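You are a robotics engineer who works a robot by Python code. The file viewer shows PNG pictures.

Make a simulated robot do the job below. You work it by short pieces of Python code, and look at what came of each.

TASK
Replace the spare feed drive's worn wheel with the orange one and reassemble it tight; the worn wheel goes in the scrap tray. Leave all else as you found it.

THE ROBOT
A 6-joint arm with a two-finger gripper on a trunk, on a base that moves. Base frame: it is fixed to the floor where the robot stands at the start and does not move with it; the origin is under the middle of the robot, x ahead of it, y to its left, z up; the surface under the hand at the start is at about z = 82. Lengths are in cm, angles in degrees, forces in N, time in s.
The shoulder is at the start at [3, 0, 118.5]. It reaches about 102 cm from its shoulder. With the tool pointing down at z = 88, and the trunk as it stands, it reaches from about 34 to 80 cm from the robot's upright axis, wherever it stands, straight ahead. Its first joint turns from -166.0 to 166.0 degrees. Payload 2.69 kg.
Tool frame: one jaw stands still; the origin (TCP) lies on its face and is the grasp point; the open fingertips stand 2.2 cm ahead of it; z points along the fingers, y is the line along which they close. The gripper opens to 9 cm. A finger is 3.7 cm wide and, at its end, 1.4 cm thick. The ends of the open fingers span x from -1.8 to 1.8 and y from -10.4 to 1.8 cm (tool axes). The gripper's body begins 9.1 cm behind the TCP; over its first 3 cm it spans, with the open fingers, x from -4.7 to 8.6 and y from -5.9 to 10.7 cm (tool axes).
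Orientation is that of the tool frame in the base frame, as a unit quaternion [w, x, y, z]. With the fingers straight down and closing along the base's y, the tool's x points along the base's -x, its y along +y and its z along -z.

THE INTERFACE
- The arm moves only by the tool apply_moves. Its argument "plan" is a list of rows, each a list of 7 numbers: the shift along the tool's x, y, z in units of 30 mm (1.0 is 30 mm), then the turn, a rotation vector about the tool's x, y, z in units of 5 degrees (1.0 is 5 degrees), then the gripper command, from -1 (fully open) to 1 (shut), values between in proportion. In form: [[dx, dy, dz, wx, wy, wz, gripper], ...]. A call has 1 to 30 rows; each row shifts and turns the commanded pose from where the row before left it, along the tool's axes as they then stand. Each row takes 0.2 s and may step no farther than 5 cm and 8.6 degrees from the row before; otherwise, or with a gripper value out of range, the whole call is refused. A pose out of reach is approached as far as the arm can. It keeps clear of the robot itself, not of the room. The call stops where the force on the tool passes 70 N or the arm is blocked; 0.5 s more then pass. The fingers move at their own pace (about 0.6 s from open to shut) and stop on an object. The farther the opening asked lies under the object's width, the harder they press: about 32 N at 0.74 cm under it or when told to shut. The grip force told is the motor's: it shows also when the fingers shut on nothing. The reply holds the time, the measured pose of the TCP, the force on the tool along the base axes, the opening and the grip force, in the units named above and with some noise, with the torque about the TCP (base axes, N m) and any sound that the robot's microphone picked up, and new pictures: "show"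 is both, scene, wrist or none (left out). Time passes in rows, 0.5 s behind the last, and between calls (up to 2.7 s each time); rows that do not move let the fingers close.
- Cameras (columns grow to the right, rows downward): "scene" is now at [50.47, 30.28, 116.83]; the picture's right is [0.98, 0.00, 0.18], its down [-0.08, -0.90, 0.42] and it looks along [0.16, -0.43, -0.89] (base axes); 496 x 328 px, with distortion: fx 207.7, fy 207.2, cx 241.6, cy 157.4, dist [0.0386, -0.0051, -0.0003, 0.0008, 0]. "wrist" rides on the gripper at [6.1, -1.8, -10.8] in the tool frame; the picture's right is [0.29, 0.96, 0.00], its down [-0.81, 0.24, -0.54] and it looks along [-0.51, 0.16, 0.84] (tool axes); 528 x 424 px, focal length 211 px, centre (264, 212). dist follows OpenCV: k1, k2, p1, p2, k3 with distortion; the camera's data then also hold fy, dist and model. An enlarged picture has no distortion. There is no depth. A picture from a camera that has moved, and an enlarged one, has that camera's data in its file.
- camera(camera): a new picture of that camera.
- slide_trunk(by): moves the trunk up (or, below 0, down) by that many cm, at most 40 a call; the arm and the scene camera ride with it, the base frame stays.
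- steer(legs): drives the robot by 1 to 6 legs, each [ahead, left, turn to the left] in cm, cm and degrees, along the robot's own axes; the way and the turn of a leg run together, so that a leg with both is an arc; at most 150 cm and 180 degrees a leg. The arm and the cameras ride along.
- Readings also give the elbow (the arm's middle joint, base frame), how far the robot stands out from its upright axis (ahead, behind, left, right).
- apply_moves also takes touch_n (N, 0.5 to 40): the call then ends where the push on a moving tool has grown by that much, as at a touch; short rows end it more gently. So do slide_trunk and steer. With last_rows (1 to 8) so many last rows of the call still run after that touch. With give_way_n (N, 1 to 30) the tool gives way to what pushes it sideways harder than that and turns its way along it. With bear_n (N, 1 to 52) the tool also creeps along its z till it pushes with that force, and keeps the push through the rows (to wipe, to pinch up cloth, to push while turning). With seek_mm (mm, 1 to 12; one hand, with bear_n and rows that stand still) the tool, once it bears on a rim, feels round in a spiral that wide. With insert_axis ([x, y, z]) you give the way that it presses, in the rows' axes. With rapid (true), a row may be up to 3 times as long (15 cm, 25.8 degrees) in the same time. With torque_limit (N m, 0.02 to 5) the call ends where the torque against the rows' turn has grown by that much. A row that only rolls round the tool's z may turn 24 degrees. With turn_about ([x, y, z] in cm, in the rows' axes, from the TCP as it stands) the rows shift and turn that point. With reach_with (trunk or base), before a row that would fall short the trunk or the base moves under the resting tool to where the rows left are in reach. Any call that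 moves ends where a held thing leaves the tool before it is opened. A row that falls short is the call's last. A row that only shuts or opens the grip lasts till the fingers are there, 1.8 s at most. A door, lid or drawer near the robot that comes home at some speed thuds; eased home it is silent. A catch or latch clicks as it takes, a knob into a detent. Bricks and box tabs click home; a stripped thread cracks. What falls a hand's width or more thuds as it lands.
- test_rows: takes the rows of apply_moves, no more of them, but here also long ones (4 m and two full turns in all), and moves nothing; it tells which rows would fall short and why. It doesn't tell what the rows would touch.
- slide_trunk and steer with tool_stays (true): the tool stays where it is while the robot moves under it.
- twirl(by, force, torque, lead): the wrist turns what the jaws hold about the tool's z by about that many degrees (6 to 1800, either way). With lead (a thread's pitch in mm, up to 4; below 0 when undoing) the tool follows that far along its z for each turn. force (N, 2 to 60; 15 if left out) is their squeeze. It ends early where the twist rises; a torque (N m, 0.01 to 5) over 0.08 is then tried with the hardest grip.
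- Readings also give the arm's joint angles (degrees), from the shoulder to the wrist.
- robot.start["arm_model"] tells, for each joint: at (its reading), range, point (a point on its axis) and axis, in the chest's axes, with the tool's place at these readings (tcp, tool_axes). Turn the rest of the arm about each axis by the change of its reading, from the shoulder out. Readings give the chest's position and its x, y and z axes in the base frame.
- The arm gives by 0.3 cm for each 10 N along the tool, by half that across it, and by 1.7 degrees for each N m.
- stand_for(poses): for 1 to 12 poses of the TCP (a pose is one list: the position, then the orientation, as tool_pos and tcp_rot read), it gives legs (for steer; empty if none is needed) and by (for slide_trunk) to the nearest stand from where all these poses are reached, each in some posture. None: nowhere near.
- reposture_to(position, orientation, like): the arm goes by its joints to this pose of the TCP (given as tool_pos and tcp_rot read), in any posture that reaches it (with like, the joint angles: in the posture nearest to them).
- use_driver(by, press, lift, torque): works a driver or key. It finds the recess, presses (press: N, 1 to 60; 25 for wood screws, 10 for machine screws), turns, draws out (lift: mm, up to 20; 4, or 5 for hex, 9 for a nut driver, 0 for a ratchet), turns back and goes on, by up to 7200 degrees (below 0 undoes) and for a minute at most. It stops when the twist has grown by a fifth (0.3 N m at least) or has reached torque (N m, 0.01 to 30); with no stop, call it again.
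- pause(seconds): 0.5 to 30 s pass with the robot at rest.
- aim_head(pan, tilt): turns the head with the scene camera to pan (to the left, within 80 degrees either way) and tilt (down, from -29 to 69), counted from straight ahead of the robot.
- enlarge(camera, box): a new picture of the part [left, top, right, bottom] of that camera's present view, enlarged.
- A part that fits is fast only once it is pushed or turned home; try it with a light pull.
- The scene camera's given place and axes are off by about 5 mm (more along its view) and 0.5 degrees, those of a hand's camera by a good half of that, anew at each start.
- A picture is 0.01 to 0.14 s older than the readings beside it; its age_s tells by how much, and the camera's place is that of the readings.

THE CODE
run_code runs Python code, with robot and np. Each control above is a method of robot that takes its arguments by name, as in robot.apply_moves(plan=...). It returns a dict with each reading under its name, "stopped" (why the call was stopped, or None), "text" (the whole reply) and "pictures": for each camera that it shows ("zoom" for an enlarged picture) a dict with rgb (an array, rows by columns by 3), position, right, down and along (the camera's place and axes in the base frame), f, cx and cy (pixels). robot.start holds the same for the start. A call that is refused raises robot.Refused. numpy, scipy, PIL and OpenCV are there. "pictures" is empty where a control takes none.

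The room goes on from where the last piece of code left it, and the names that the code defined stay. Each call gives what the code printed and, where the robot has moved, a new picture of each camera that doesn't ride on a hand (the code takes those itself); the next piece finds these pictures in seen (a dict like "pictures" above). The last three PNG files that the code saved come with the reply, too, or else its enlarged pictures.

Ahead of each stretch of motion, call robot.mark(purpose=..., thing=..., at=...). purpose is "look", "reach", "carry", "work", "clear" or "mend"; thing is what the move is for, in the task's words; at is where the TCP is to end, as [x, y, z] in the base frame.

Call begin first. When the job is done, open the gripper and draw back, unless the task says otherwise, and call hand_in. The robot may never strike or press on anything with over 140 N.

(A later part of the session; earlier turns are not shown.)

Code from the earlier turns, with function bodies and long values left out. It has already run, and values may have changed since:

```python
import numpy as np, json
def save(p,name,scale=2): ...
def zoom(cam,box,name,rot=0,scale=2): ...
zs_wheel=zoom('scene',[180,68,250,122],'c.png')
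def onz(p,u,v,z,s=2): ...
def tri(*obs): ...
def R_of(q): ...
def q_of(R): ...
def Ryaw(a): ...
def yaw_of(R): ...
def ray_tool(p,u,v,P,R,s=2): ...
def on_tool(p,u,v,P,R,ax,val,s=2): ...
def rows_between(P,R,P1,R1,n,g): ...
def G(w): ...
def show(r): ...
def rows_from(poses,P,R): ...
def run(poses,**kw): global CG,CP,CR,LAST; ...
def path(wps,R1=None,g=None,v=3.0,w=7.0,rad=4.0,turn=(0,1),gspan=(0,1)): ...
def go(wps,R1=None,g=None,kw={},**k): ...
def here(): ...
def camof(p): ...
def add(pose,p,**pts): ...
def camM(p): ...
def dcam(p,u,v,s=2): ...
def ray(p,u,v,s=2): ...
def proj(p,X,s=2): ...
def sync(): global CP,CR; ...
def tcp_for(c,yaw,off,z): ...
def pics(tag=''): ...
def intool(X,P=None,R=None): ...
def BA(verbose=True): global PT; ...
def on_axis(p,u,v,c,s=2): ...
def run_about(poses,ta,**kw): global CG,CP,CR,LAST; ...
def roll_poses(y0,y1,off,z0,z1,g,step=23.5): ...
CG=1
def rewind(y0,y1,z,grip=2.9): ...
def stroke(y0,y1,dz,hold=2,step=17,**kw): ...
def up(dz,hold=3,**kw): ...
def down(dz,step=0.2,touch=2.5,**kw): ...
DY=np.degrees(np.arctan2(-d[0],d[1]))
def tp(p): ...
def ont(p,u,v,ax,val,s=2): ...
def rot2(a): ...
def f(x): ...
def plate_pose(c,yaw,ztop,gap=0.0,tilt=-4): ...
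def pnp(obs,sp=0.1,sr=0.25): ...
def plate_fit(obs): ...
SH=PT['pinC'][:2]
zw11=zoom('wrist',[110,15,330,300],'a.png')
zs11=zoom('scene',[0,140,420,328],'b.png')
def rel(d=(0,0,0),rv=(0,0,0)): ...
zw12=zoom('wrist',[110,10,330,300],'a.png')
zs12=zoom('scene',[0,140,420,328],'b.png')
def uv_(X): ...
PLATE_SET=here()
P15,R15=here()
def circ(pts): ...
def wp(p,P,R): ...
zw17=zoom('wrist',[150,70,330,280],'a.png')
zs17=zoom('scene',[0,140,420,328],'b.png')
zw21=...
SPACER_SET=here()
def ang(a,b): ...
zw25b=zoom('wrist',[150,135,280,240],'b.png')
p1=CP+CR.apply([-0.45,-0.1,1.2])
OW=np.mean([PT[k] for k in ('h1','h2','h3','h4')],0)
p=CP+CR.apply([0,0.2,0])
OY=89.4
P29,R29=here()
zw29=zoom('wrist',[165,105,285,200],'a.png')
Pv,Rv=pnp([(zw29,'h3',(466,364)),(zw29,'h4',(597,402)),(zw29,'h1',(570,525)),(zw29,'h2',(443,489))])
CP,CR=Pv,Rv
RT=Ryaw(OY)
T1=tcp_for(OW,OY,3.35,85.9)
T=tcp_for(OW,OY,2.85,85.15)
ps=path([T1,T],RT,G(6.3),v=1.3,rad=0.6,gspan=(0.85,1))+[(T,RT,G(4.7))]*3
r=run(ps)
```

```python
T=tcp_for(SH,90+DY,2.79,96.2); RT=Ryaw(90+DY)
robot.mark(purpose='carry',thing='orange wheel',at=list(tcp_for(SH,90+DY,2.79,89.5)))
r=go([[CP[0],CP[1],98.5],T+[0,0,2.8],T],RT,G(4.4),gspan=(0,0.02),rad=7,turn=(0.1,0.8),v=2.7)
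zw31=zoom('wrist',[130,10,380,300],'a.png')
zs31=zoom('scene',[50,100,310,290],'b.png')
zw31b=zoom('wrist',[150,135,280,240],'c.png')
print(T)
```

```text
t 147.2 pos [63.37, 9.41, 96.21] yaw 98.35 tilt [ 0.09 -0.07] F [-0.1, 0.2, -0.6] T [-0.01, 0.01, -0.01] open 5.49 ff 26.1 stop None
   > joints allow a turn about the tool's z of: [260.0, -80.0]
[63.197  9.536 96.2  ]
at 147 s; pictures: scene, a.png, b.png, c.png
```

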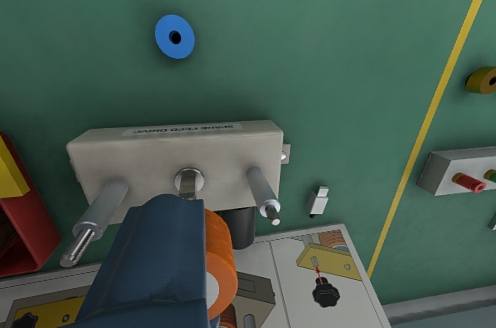

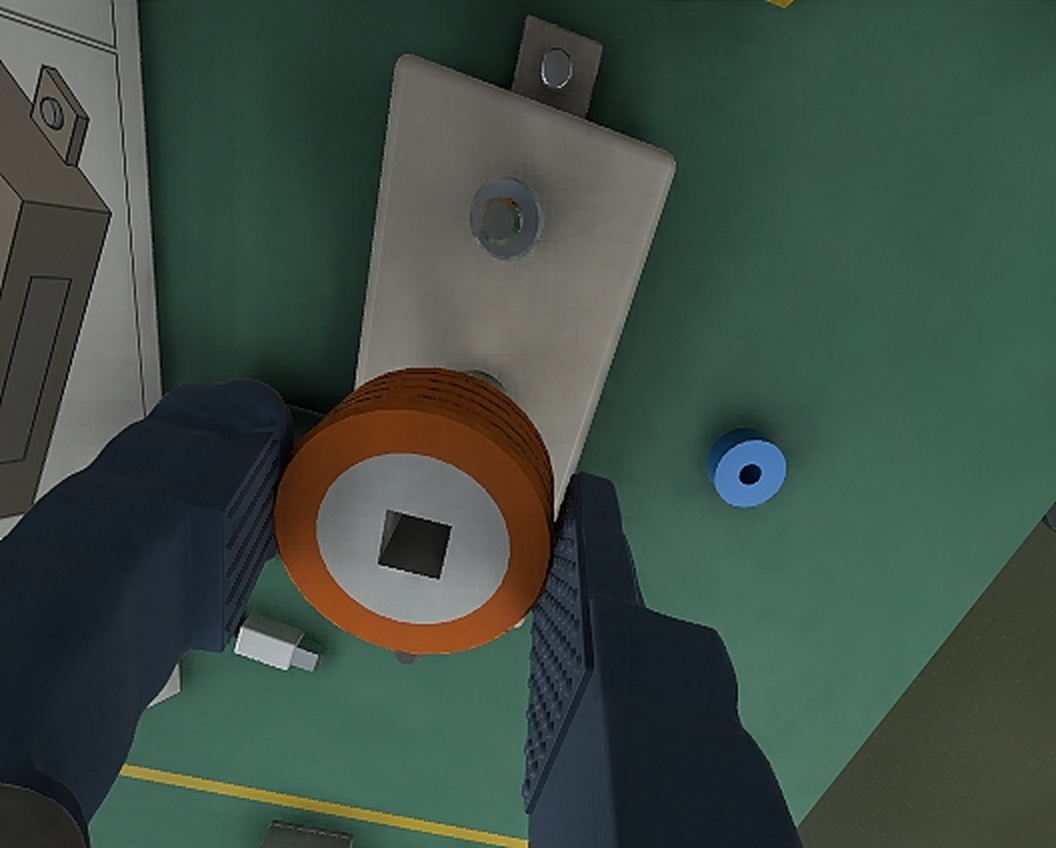

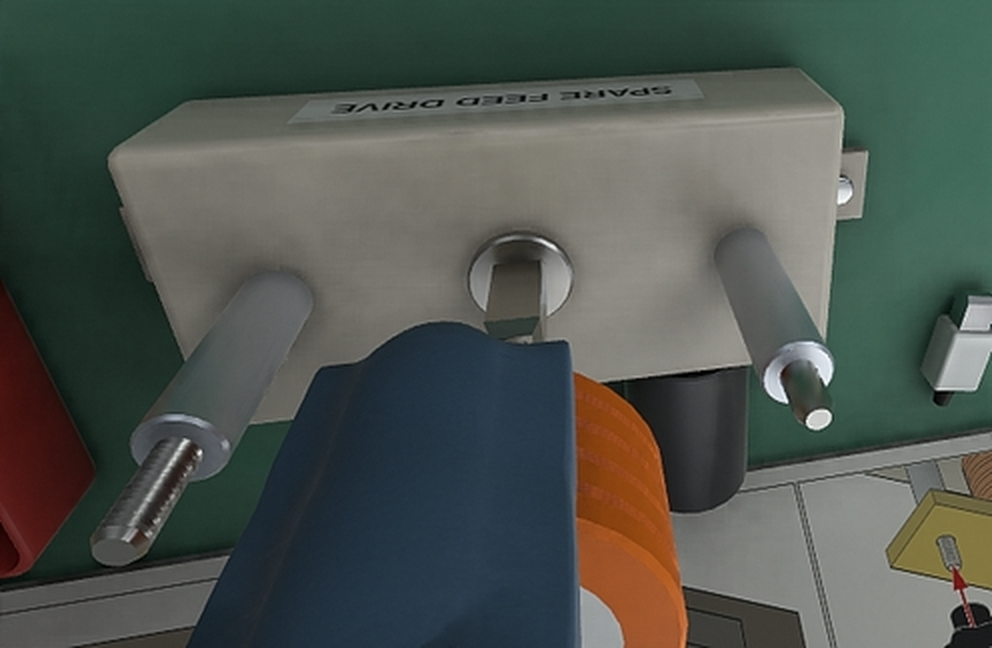

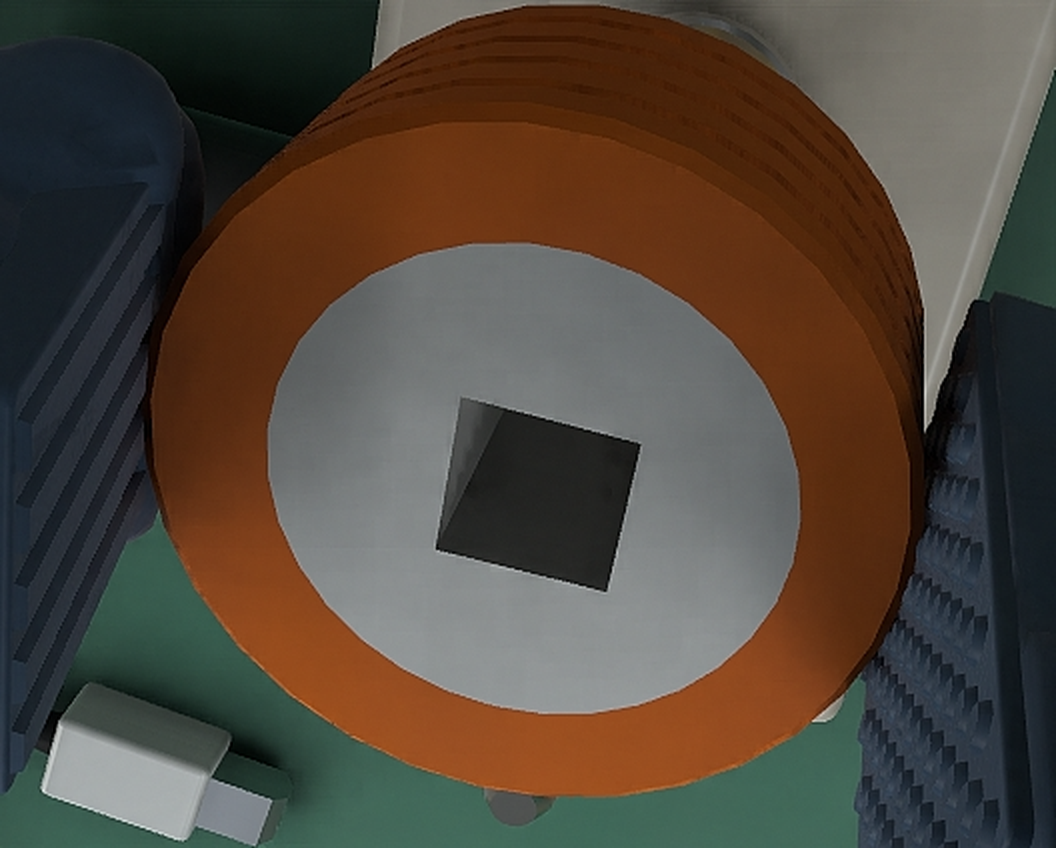

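```python
add(11,zw11,stud=(552,214),pinC=(498,555),pinL=(463,759),scr=(646,19)); add(11,zs11,pinL=(719,543))
add(12,zw12,stud=(592,221),pinC=(525,554),pinL=(482,755),scr=(665,34)); add(12,zs12,pinL=(710,525))
add(17,zw17,pinC=(490,544),stud=(607,72),pinL=(420,825)); add(17,zs17,pinL=(719,528))
add(31,zw31,stud=(498,220),scr=(556,68)); add(31,zw31b,pinL=(514,808)); add(31,zs31,pinL=(820,419),stud=(114,551))
BA()
SH=PT['pinC'][:2]
Pv,Rv=pnp([(zw31,'stud',(498,220)),(zw31,'scr',(556,68)),(zw31b,'pinL',(514,808)),(zs31,'pinL',(820,419)),(zs31,'stud',(114,551))])
print(Pv,yaw_of(Rv),np.degrees(Rv.as_matrix()[:2,2]),'pin in tool',intool(PT['pinC'],Pv,Rv))
for zz in (0.05,0.15,0.25):
    h=[ont(zw31b,*u,2,zz) for u in [(461,397),(641,444),(607,592),(436,549)]]; print(np.mean(h,0),[ang(h[i],h[(i+1)%4]) for i in range(4)])
print('worn ref pin',ont(zw25b,440,748,2,-2.93))
```

```text
rms 0.4616865111935467
s [ 0.08  -0.066  0.777] [-0.095 -0.58   0.234] -0.0011 sd [0.048 0.098 0.2  ]
w [ 0.127  0.021 -0.227] [ 0.345 -0.028  0.019] 0.0041 sd [0.028 0.119 0.188]
(0, 's') [-0.015  0.014  0.005] [0.009 0.002 0.002]
(0, 'w') [ 0.026 -0.025  0.005] [-0.016 -0.029  0.015]
(1, 's') [-0.025  0.004  0.018] [ 0.004  0.027 -0.003]
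(1, 'w') [0.033 0.005 0.013] [ 0.007 -0.029  0.01 ]
(2, 's') [-0.033  0.032 -0.008] [ 0.015  0.014 -0.008]
(2, 'w') [ 0.028 -0.042 -0.   ] [-0.024 -0.007 -0.025]
(4, 's') [ 0.008  0.045 -0.002] [ 0.023 -0.012 -0.038]
(4, 'w') [ 0.015 -0.029  0.003] [-0.035 -0.006  0.002]
(8, 's') [0.008 0.027 0.003] [ 0.034 -0.007  0.002]
(8, 'w') [ 0.064 -0.072  0.025] [-0.028 -0.05   0.   ]
(11, 's') [-0.002  0.009  0.004] [ 0.004 -0.001  0.005]
(11, 'w') [-0.038 -0.014  0.059] [ 0.001  0.011 -0.008]
(12, 's') [-0.005  0.012  0.003] [0.004 0.    0.006]
(12, 'w') [-0.062 -0.003  0.004] [-0.017  0.018  0.027]
(17, 's') [-0.011 -0.002 -0.018] [-0.005  0.01   0.002]
(17, 'w') [ 0.004  0.015 -0.032] [-0.011 -0.004  0.001]
(31, 's') [ 0.016  0.014 -0.008] [-0.005 -0.005  0.023]
(31, 'w') [-0.011  0.009 -0.073] [-0.001  0.02  -0.024]
c1 [62.344 16.989 91.929] [0.031 0.037 0.223]
c2 [67.461 17.708 91.934] [0.033 0.037 0.223]
c3 [64.496  2.172 91.927] [0.024 0.023 0.223]
c4 [69.622  2.899 91.934] [0.025 0.026 0.224]
cb1 [62.312 16.981 91.934] [0.05  0.057 0.224]
cb2 [67.418 17.768 91.929] [0.054 0.061 0.224]
cb3 [64.509  2.143 91.934] [0.032 0.031 0.224]
cb4 [69.636  2.894 91.934] [0.036 0.031 0.224]
h1 [51.51  25.767 85.027] [0.039 0.041 0.224]
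h2 [52.783 25.755 85.032] [0.038 0.04  0.224]
h3 [52.769 24.487 85.029] [0.037 0.038 0.224]
h4 [51.497 24.502 85.031] [0.037 0.039 0.224]
k1 [81.815  2.025 86.55 ] [0.082 0.054 0.239]
k2 [82.405 -1.621 86.569] [0.09  0.066 0.241]
k3 [81.384  4.486 86.546] [0.077 0.047 0.238]
k4 [83.626 -7.942 86.349] [0.184 0.22  0.304]
knob [66.805  4.204 94.679] [0.02  0.019 0.223]
pinC [65.978  9.947 92.43 ] [0.016 0.017 0.222]
pinL [65.137 15.691 92.438] [0.02  0.022 0.222]
scr [67.401  0.334 82.743] [0.024 0.025 0.233]
stud [66.829  4.161 93.236] [0.019 0.02  0.223]
pnp d [-0.026  0.048 -0.109] [-0.011  0.137  0.026] res [ 1.8 -1.2  0.4 -0.   0.7 -1.   1.3  0.8  1.7  1.1]
[63.344  9.458 96.101] 98.37579139556289 [-0.05  -0.086] pin in tool [-0.105 -2.681  3.667]
[-0.041 -2.777  0.05 ] [(89.83, 1.27), (179.74, 1.271), (-89.88, 1.269), (-0.28, 1.264)]
[-0.1   -2.787  0.15 ] [(89.83, 1.282), (179.74, 1.283), (-89.88, 1.281), (-0.28, 1.276)]
[-0.158 -2.796  0.25 ] [(89.83, 1.293), (179.74, 1.294), (-89.88, 1.293), (-0.28, 1.288)]
worn ref pin [-0.072 -2.752 -2.93 ]
at 147 s; pictures: none, as the robot has not moved
```

```python
CP,CR=Pv,Rv; RT=Ryaw(90+DY)
def tcp_off(c,R,off,z): return np.array([c[0],c[1],z],float)-R.apply([off[0],off[1],0])
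def line(a,b,R,step):
    n=int(np.ceil(np.linalg.norm(b-a)/step)); return [(a+(b-a)*(i+1)/n,R,CG) for i in range(n)]
WO_=(-0.08,-2.78)
Ta=tcp_off(SH,RT,WO_,95.9); Tb=tcp_off(SH,RT,WO_,92.9)
robot.mark(purpose='carry',thing='orange wheel',at=list(tcp_off(SH,RT,WO_,89.5)))
r=run([(Ta,RT,CG)]+line(Ta,Tb,RT,0.4),touch_n=5)
zw32=zoom('wrist',[130,10,380,300],'a.png')
zs32=zoom('scene',[20,120,330,328],'b.png')
```

```text
t 149.4 pos [63.11, 9.66, 92.92] yaw 98.35 tilt [ 0.09 -0.07] F [0.1, -0.1, -0.3] T [0.01, 0.02, 0.0] open 5.49 ff 26.0 stop None
   > joints allow a turn about the tool's z of: [260.0, -80.0]
at 149 s; pictures: scene, a.png, b.png
```

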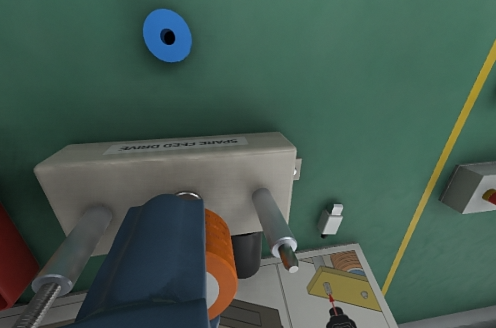

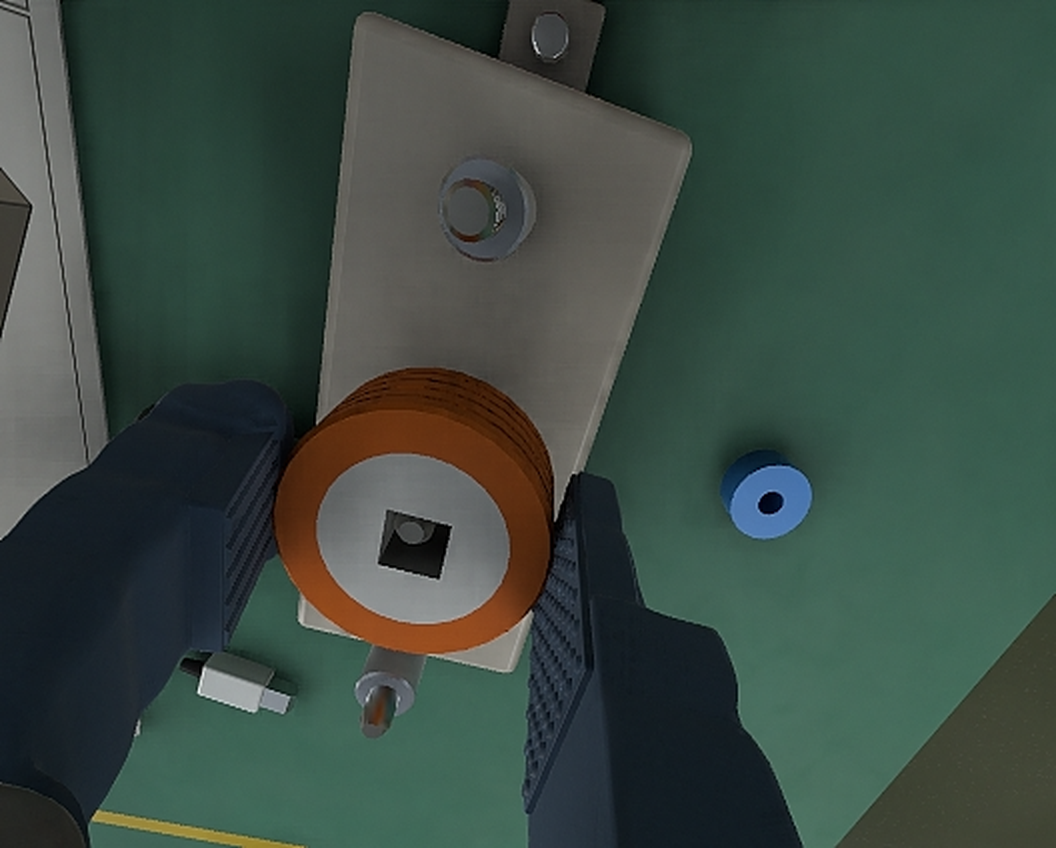

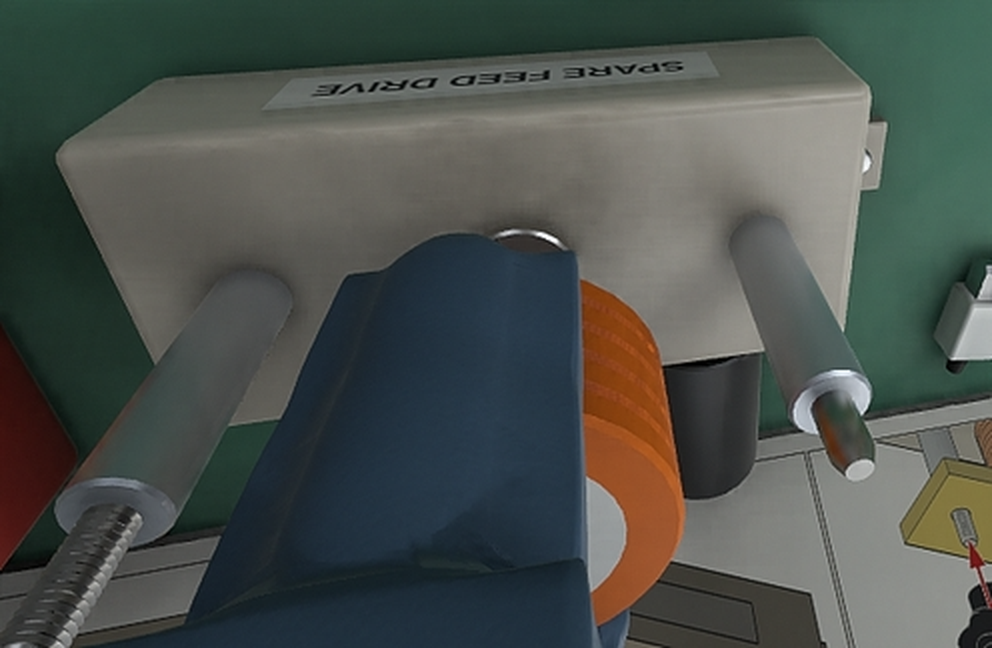

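```python
Pv,Rv=pnp([(zw32,'stud',(465,210)),(zw32,'scr',(549,36)),(zw32,'pinL',(373,729)),(zw32,'pinC',(411,532)),(zs32,'pinL',(861,470))])
print(Pv,yaw_of(Rv),np.degrees(Rv.as_matrix()[:2,2]),'pin in tool',intool(PT['pinC'],Pv,Rv),CP)
CP=CP+0.7*(Pv-CP)
Ta=tcp_off(SH,RT,WO_,92.7); Tb=tcp_off(SH,RT,WO_,89.1)
r=run([(Ta,RT,CG)]+line(Ta,Tb,RT,0.25),touch_n=7)
zw33=zoom('wrist',[130,60,330,300],'a.png')
zw33b=zoom('wrist',[150,135,280,240],'b.png')
```

```text
pnp d [-0.057 -0.139  0.022] [ 0.136 -0.112 -0.13 ] res [ 1.1 -1.1 -0.2 -0.3 -0.9  0.4 -0.5 -0.8  1.8 -0.8]
[63.053  9.521 92.942] 98.21999514858564 [0.199 0.061] pin in tool [-0.003 -2.953  0.522] [63.238  9.47  92.9  ]
t 153.2 pos [63.3, 9.51, 89.58] yaw 98.35 tilt [0.07 0.09] F [-2.1, 2.5, 0.9] T [0.01, 0.01, 0.05] open 5.49 ff 25.8 stop stopped in row 16: the force on the tool changed by as much as was asked; the commanded pose now lies on the row's line, as far along as the tool got
   > joints allow a turn about the tool's z of: [260.0, -80.0]
   > stopped in row 16: the force on the tool changed by as much as was asked; the commanded pose now lies on the row's line, as far along as the tool got
at 153 s; pictures: scene, a.png, b.png
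```

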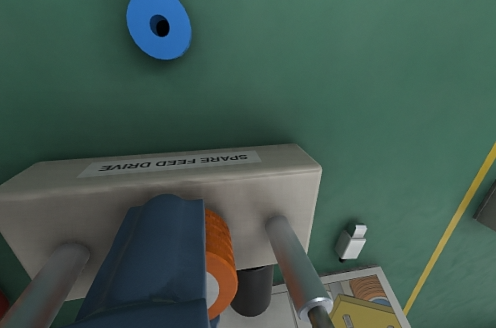

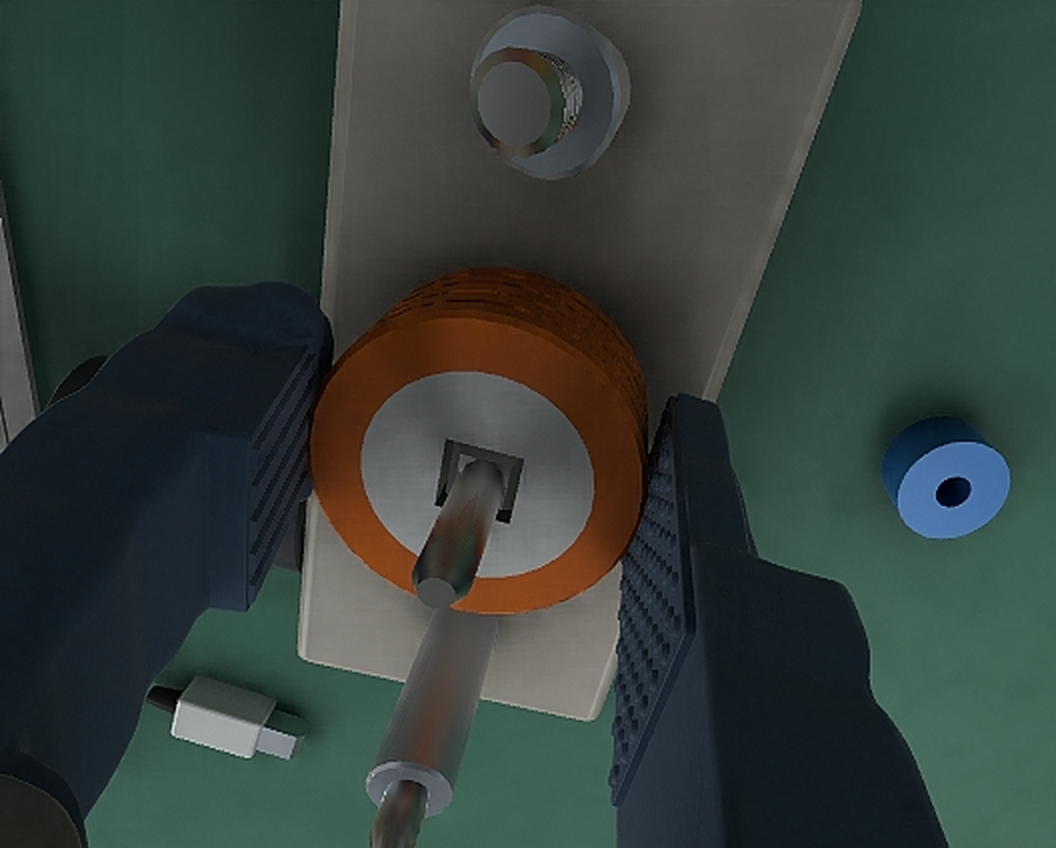

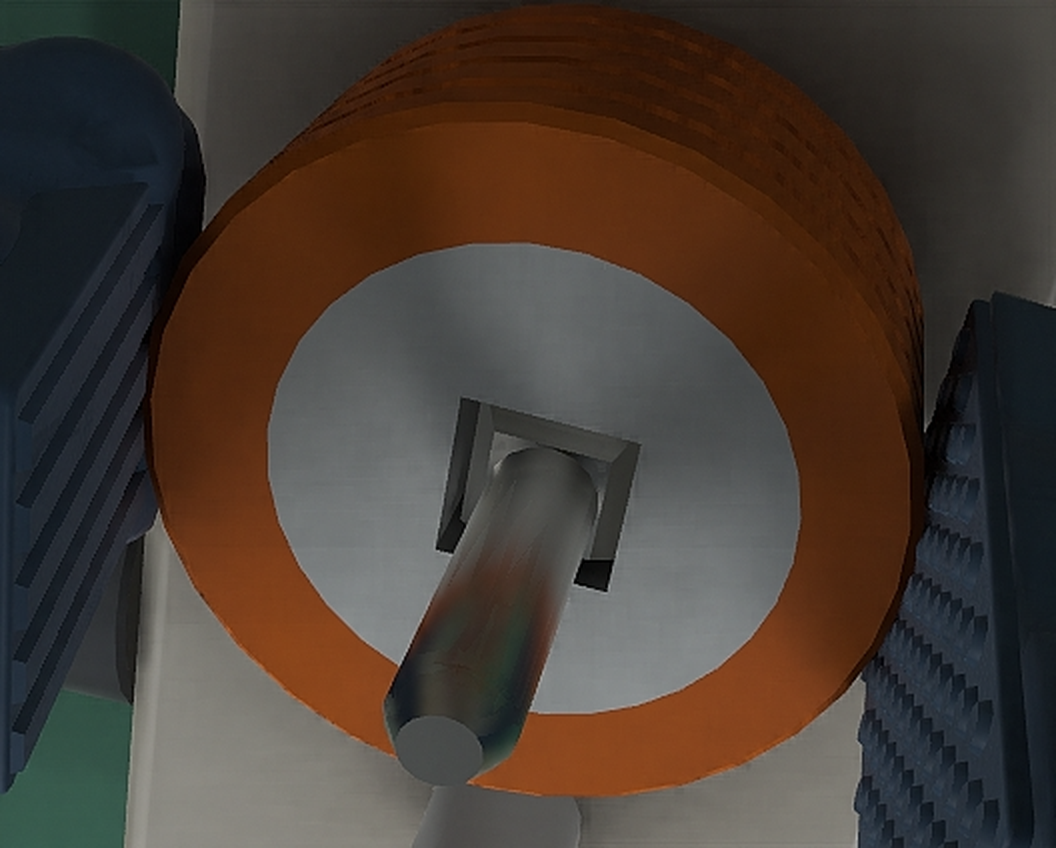

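```python
Pv,Rv=pnp([(zw33,'pinC',(436,592)),(zw33,'stud',(514,103))]); print(Pv)
SP=onz(wp(zw33,Pv,Rv),952,491,83.66); print(SP,onz(zw32,770,502,83.66),onz(seen['scene'],159,26,83.66,1),SPACER_SET[0]+SPACER_SET[1].apply([-0.14,-1.36,0.55]))
CP=Pv.copy(); CR=RT
robot.mark(purpose='clear',thing='orange wheel',at=list(CP+[0,0,7]))
p=CP+CR.apply([0,0.55,0])
r=run([(CP.copy(),CR,G(6.7)),(p,CR,G(6.7))])
T=tcp_for(SP,90+DY,2.0,85.0)
robot.mark(purpose='reach',thing='blue spacer',at=list(tcp_for(SP,90+DY,1.4,84.25)))
r=go([[CP[0],CP[1],97.5],[T[0],T[1],97.5],T],RT,G(4.0),gspan=(0.4,0.65),rad=3.5,v=2.5)
zw34=zoom('wrist',[190,145,290,225],'a.png'); w=pics()
```

```text
pnp d [-0.036 -0.077 -0.023] [0.022 0.003 0.029] res [ 0.2  0.  -0.1 -0.1]
[63.264  9.433 89.557]
[55.087  8.454 83.66 ] [55.021  8.543 83.66 ] [55.046  8.389 83.66 ] [55.217  8.479 83.786]
t 154.7 pos [62.73, 9.35, 89.59] yaw 98.35 tilt [0.07 0.09] F [-0.8, 0.1, -0.1] T [0.01, -0.03, 0.0] open 6.71 ff 0.0 stop None
   > joints allow a turn about the tool's z of: [260.0, -80.0]
t 158.1 pos [53.18, 8.31, 85.04] yaw 98.35 tilt [-0.15 -0.17] F [0.0, 0.0, 0.1] T [-0.04, -0.01, 0.0] open 3.88 ff 0.0 stop None
   > joints allow a turn about the tool's z of: [260.0, -80.0]
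at 158 s; pictures: scene, a.png, w.png
```

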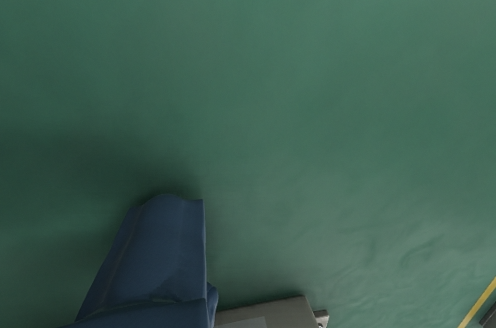

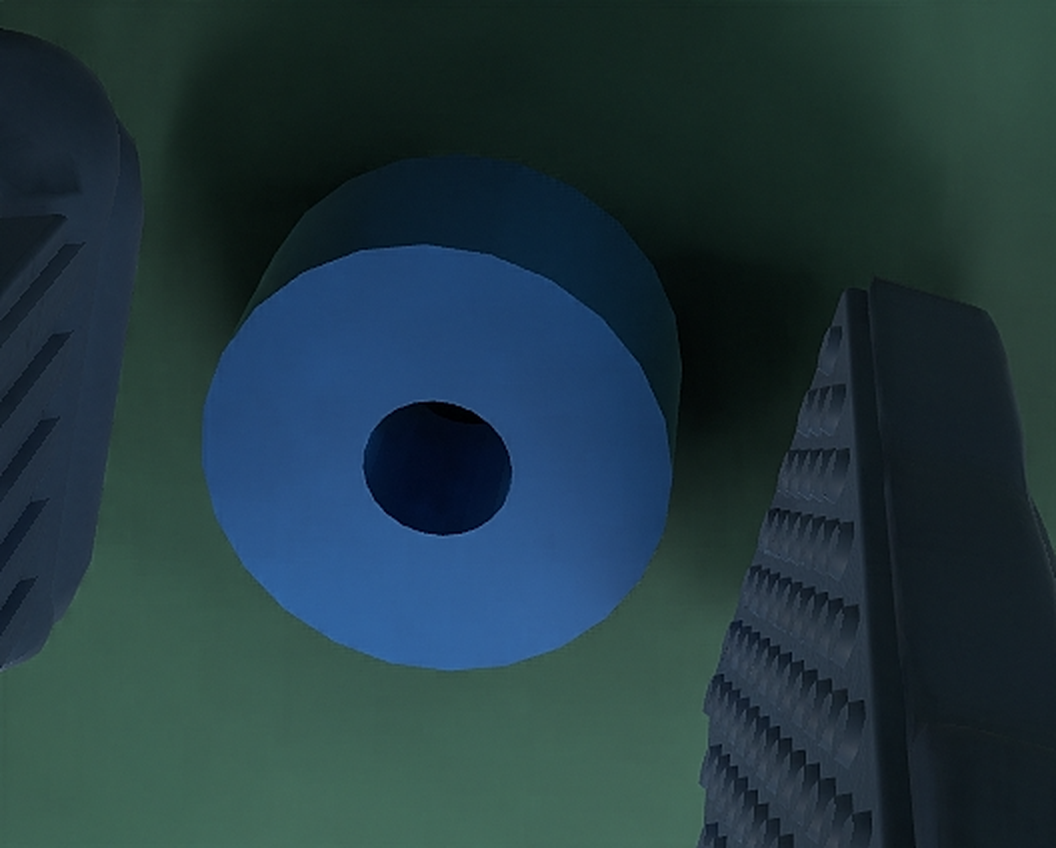

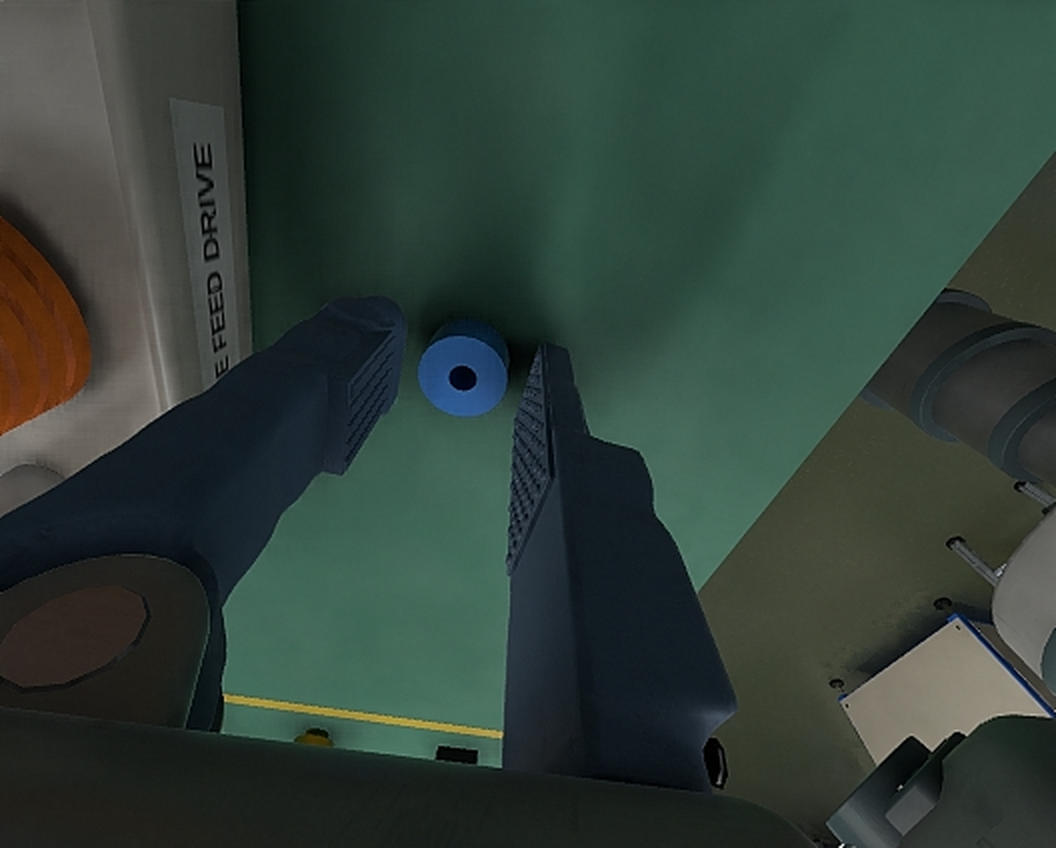

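```python
def circ_scale(p,pts,rad):
    from scipy.optimize import brentq
    def cc(z):
        q=np.array([ont(p,*u,2,z) for u in pts])[:,:2]; s=np.linalg.lstsq(np.c_[2*q,np.ones(len(q))],(q**2).sum(1),rcond=None)[0]; return s[:2],np.sqrt(s[2]+s[0]**2+s[1]**2)
    z=brentq(lambda z:cc(z)[1]-rad,-5,20); return np.r_[cc(z)[0],z]
ref=circ_scale(zw21,[(527,360),(291,560),(776,580),(541,787)],1.4); now=circ_scale(zw34,[(428,244),(201,440),(672,470),(453,670)],1.4)
print(ref,now,ont(zw21,534,585,2,ref[2]),ont(zw34,437,468,2,now[2]))
d=now-np.array([0,-1.43,ref[2]+0.02]); print(d)
assert 0.5<d[2]<1.0
T,RT_=rel(d)
robot.mark(purpose='reach',thing='blue spacer',at=list(T))
r=run(path([T],RT,G(3.2),v=0.5)+[(T,RT,G(2.1))]*3)
zw35=zoom('wrist',[190,145,290,225],'a.png')
```

```text
[-0.119 -1.339  0.489] [ 0.073 -2.048  1.229] [-0.114 -1.342  0.489] [ 0.078 -2.053  1.229]
[ 0.073 -0.618  0.72 ]
t 159.9 pos [53.79, 8.22, 84.29] yaw 98.35 tilt [-0.06 -0.25] F [-0.5, 0.5, -0.3] T [-0.01, 0.0, 0.0] open 2.54 ff 19.3 stop None
   > mean force: [-0.09, 0.22, 0.16]
   > joints allow a turn about the tool's z of: [260.0, -80.0]
at 160 s; pictures: scene, a.png
```

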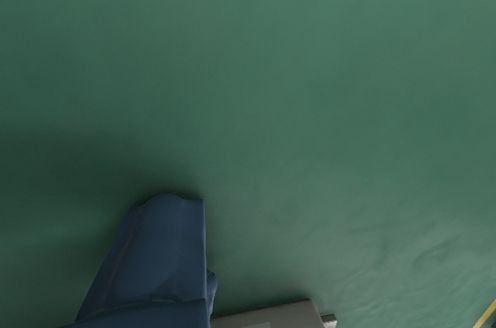

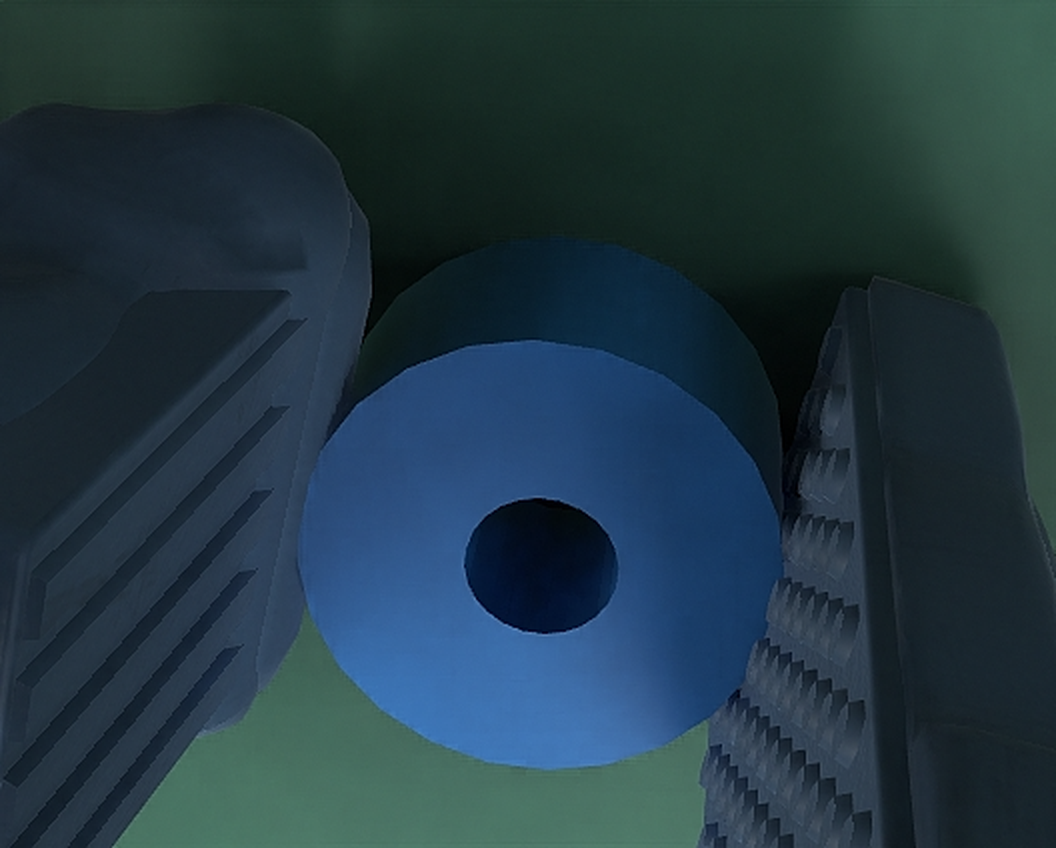

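```python
SPO=circ_scale(zw35,[(533,340),(299,545),(783,565),(549,769)],1.4); print(SPO)
T=tcp_off(SH,RT,SPO,95.15)
robot.mark(purpose='carry',thing='blue spacer',at=list(tcp_off(SH,RT,SPO,91.55)))
r=go([[CP[0],CP[1],97.5],T+[0,0,2.6],T],RT,rad=5,v=2.5)
zw36=zoom('wrist',[130,10,380,300],'a.png')
zs36=zoom('scene',[20,100,330,310],'b.png')
zw36b=zoom('wrist',[190,145,290,225],'c.png')
print(T)
```

```text
[-0.026 -1.324  0.563]
t 163.1 pos [64.68, 9.81, 95.13] yaw 98.35 tilt [-0.06 -0.25] F [0.8, 0.4, 0.3] T [0.0, 0.03, 0.03] open 2.54 ff 18.8 stop None
   > joints allow a turn about the tool's z of: [260.0, -80.0]
[64.671  9.732 95.15 ]
at 163 s; pictures: scene, a.png, b.png, c.png
```

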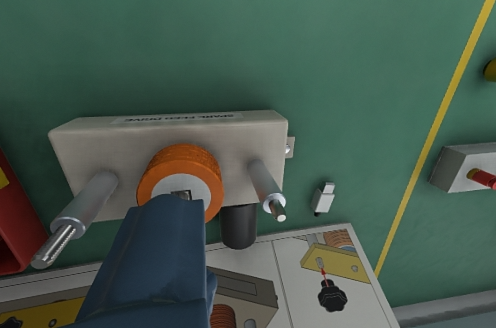

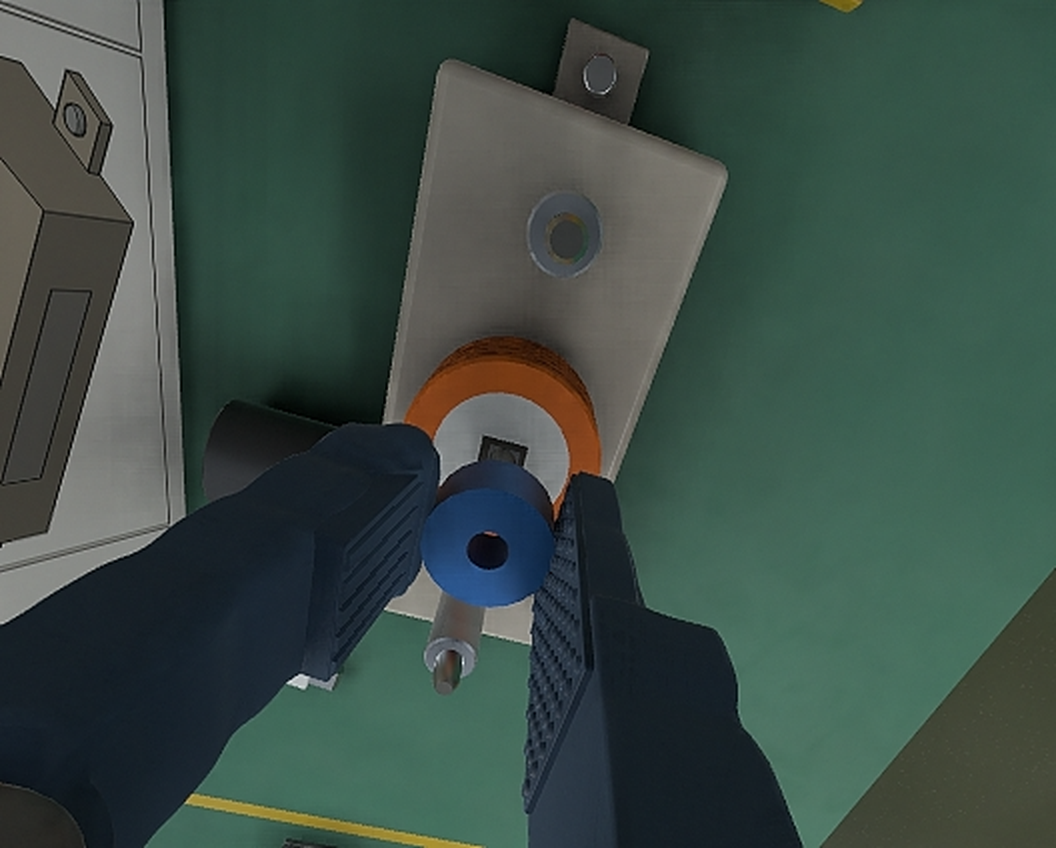

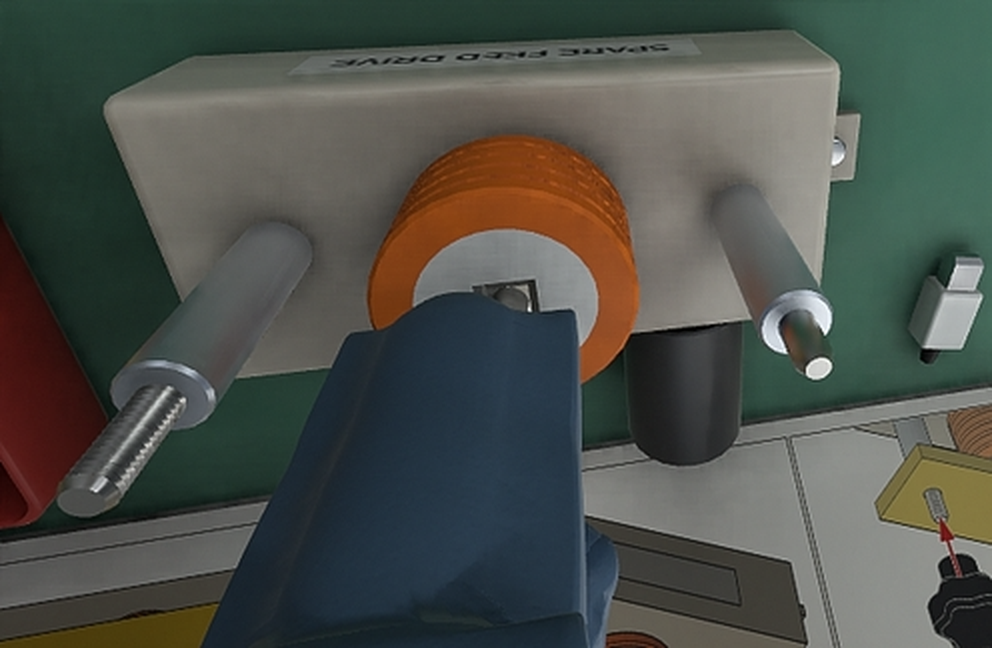

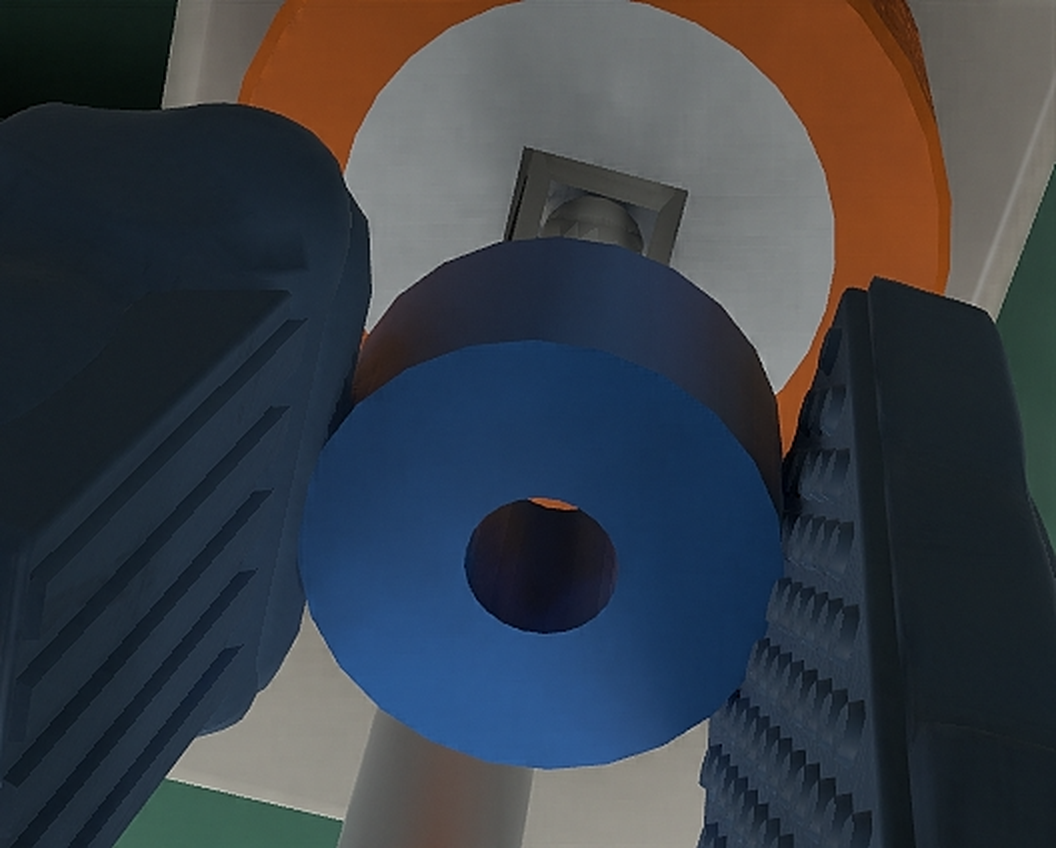

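```python
Pv,Rv=pnp([(zw36,'stud',(566,239)),(zw36,'scr',(599,75)),(zw36,'pinL',(443,687)),(zs36,'pinL',(819,368)),(zs36,'stud',(81,503))])
print(Pv,yaw_of(Rv),np.degrees(Rv.as_matrix()[:2,2]),'pin in tool',intool(PT['pinC'],Pv,Rv),CP)
assert np.linalg.norm(Pv-CP)<0.4
CP=Pv.copy()
Ta=tcp_off(SH,RT,SPO,94.9); Tb=tcp_off(SH,RT,SPO,91.2)
r=run([(Ta,RT,CG)]+line(Ta,Tb,RT,0.25),touch_n=6)
zw37=zoom('wrist',[150,70,330,280],'a.png')
zw37b=zoom('wrist',[190,145,290,225],'b.png')
```

```text
pnp d [-0.077 -0.038 -0.079] [0.053 0.078 0.08 ] res [ 2.  -2.2  0.7 -1.5  1.2  0.4  1.6  0.9  2.2  0.3]
[64.603  9.772 95.051] 98.42998031719952 [-0.141 -0.195] pin in tool [ 0.021 -1.393  2.617] [64.671  9.732 95.15 ]
t 167.1 pos [64.8, 9.68, 91.58] yaw 98.44 tilt [-0.15 -0.17] F [-1.5, 1.5, 2.3] T [0.06, 0.04, 0.02] open 2.54 ff 19.6 stop stopped in row 16: the force on the tool changed by as much as was asked; the commanded pose now lies on the row's line, as far along as the tool got
   > joints allow a turn about the tool's z of: [260.0, -80.0]
   > stopped in row 16: the force on the tool changed by as much as was asked; the commanded pose now lies on the row's line, as far along as the tool got
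at 167 s; pictures: scene, a.png, b.png
```

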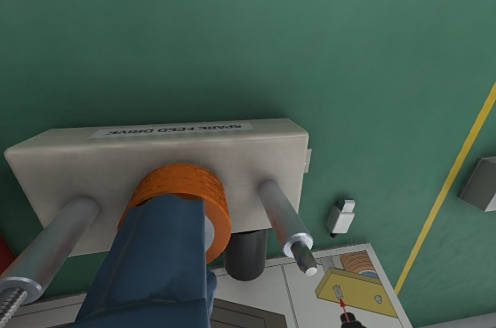

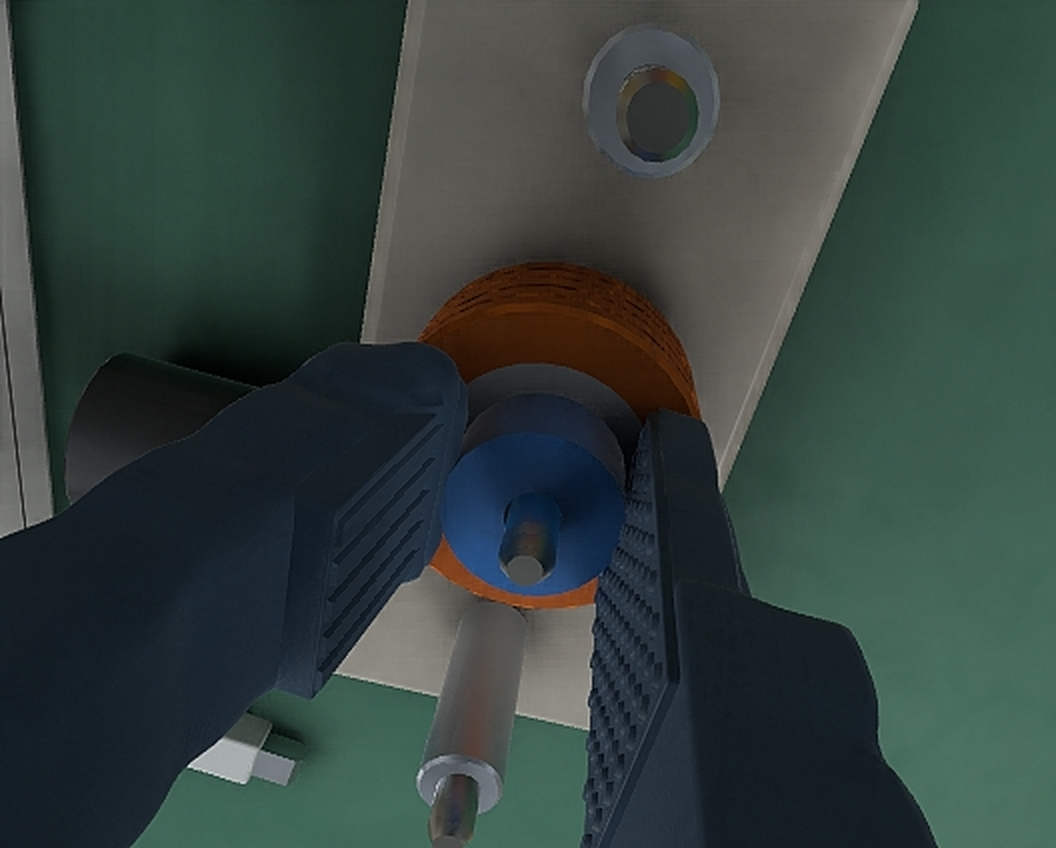

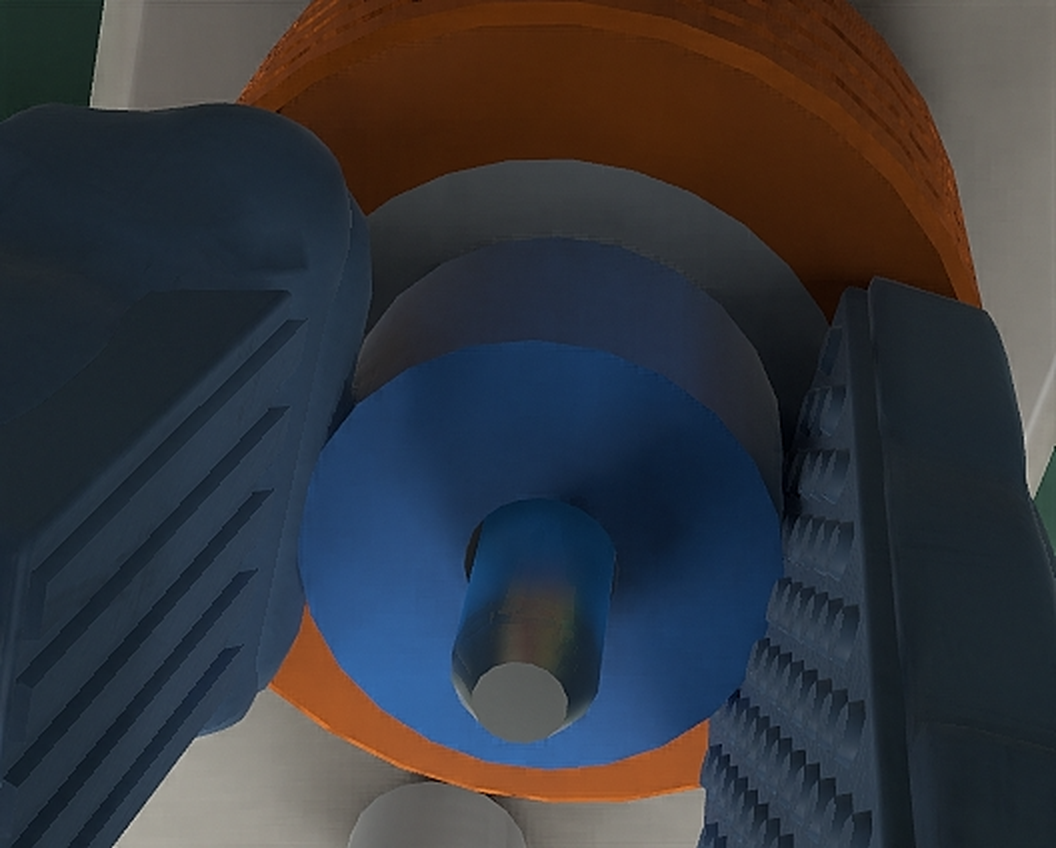

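```python
CR=RT
robot.mark(purpose='clear',thing='blue spacer',at=list(CP+[0,0,5]))
p=CP+CR.apply([0,0.5,-0.2])
r=run([(CP.copy(),CR,G(3.8)),(p,CR,G(3.8))])
T=P15+[-0.1,0,2.8]
robot.mark(purpose='reach',thing='yellow plate',at=list(PLATE_SET[0]))
r=go([[CP[0],CP[1],98],[T[0],T[1],98],T],RT,G(6.6),gspan=(0.2,0.6),rad=3.5,v=2.7)
zw38=zoom('wrist',[110,10,330,300],'a.png')
zs38=zoom('scene',[0,140,420,328],'b.png')
```

```text
t 168.1 pos [64.3, 9.66, 91.79] yaw 98.19 tilt [ 0.25 -0.06] F [0.0, 0.5, 0.0] T [-0.03, 0.01, -0.01] open 3.74 ff 0.1 stop None
   > joints allow a turn about the tool's z of: [260.0, -80.0]
t 172.1 pos [62.83, -9.99, 89.41] yaw 98.35 tilt [-0.01  0.16] F [-0.1, -0.4, -0.2] T [0.01, 0.02, 0.03] open 6.49 ff 0.1 stop None
   > joints allow a turn about the tool's z of: [280.0, -60.0]
at 172 s; pictures: scene, a.png, b.png
```

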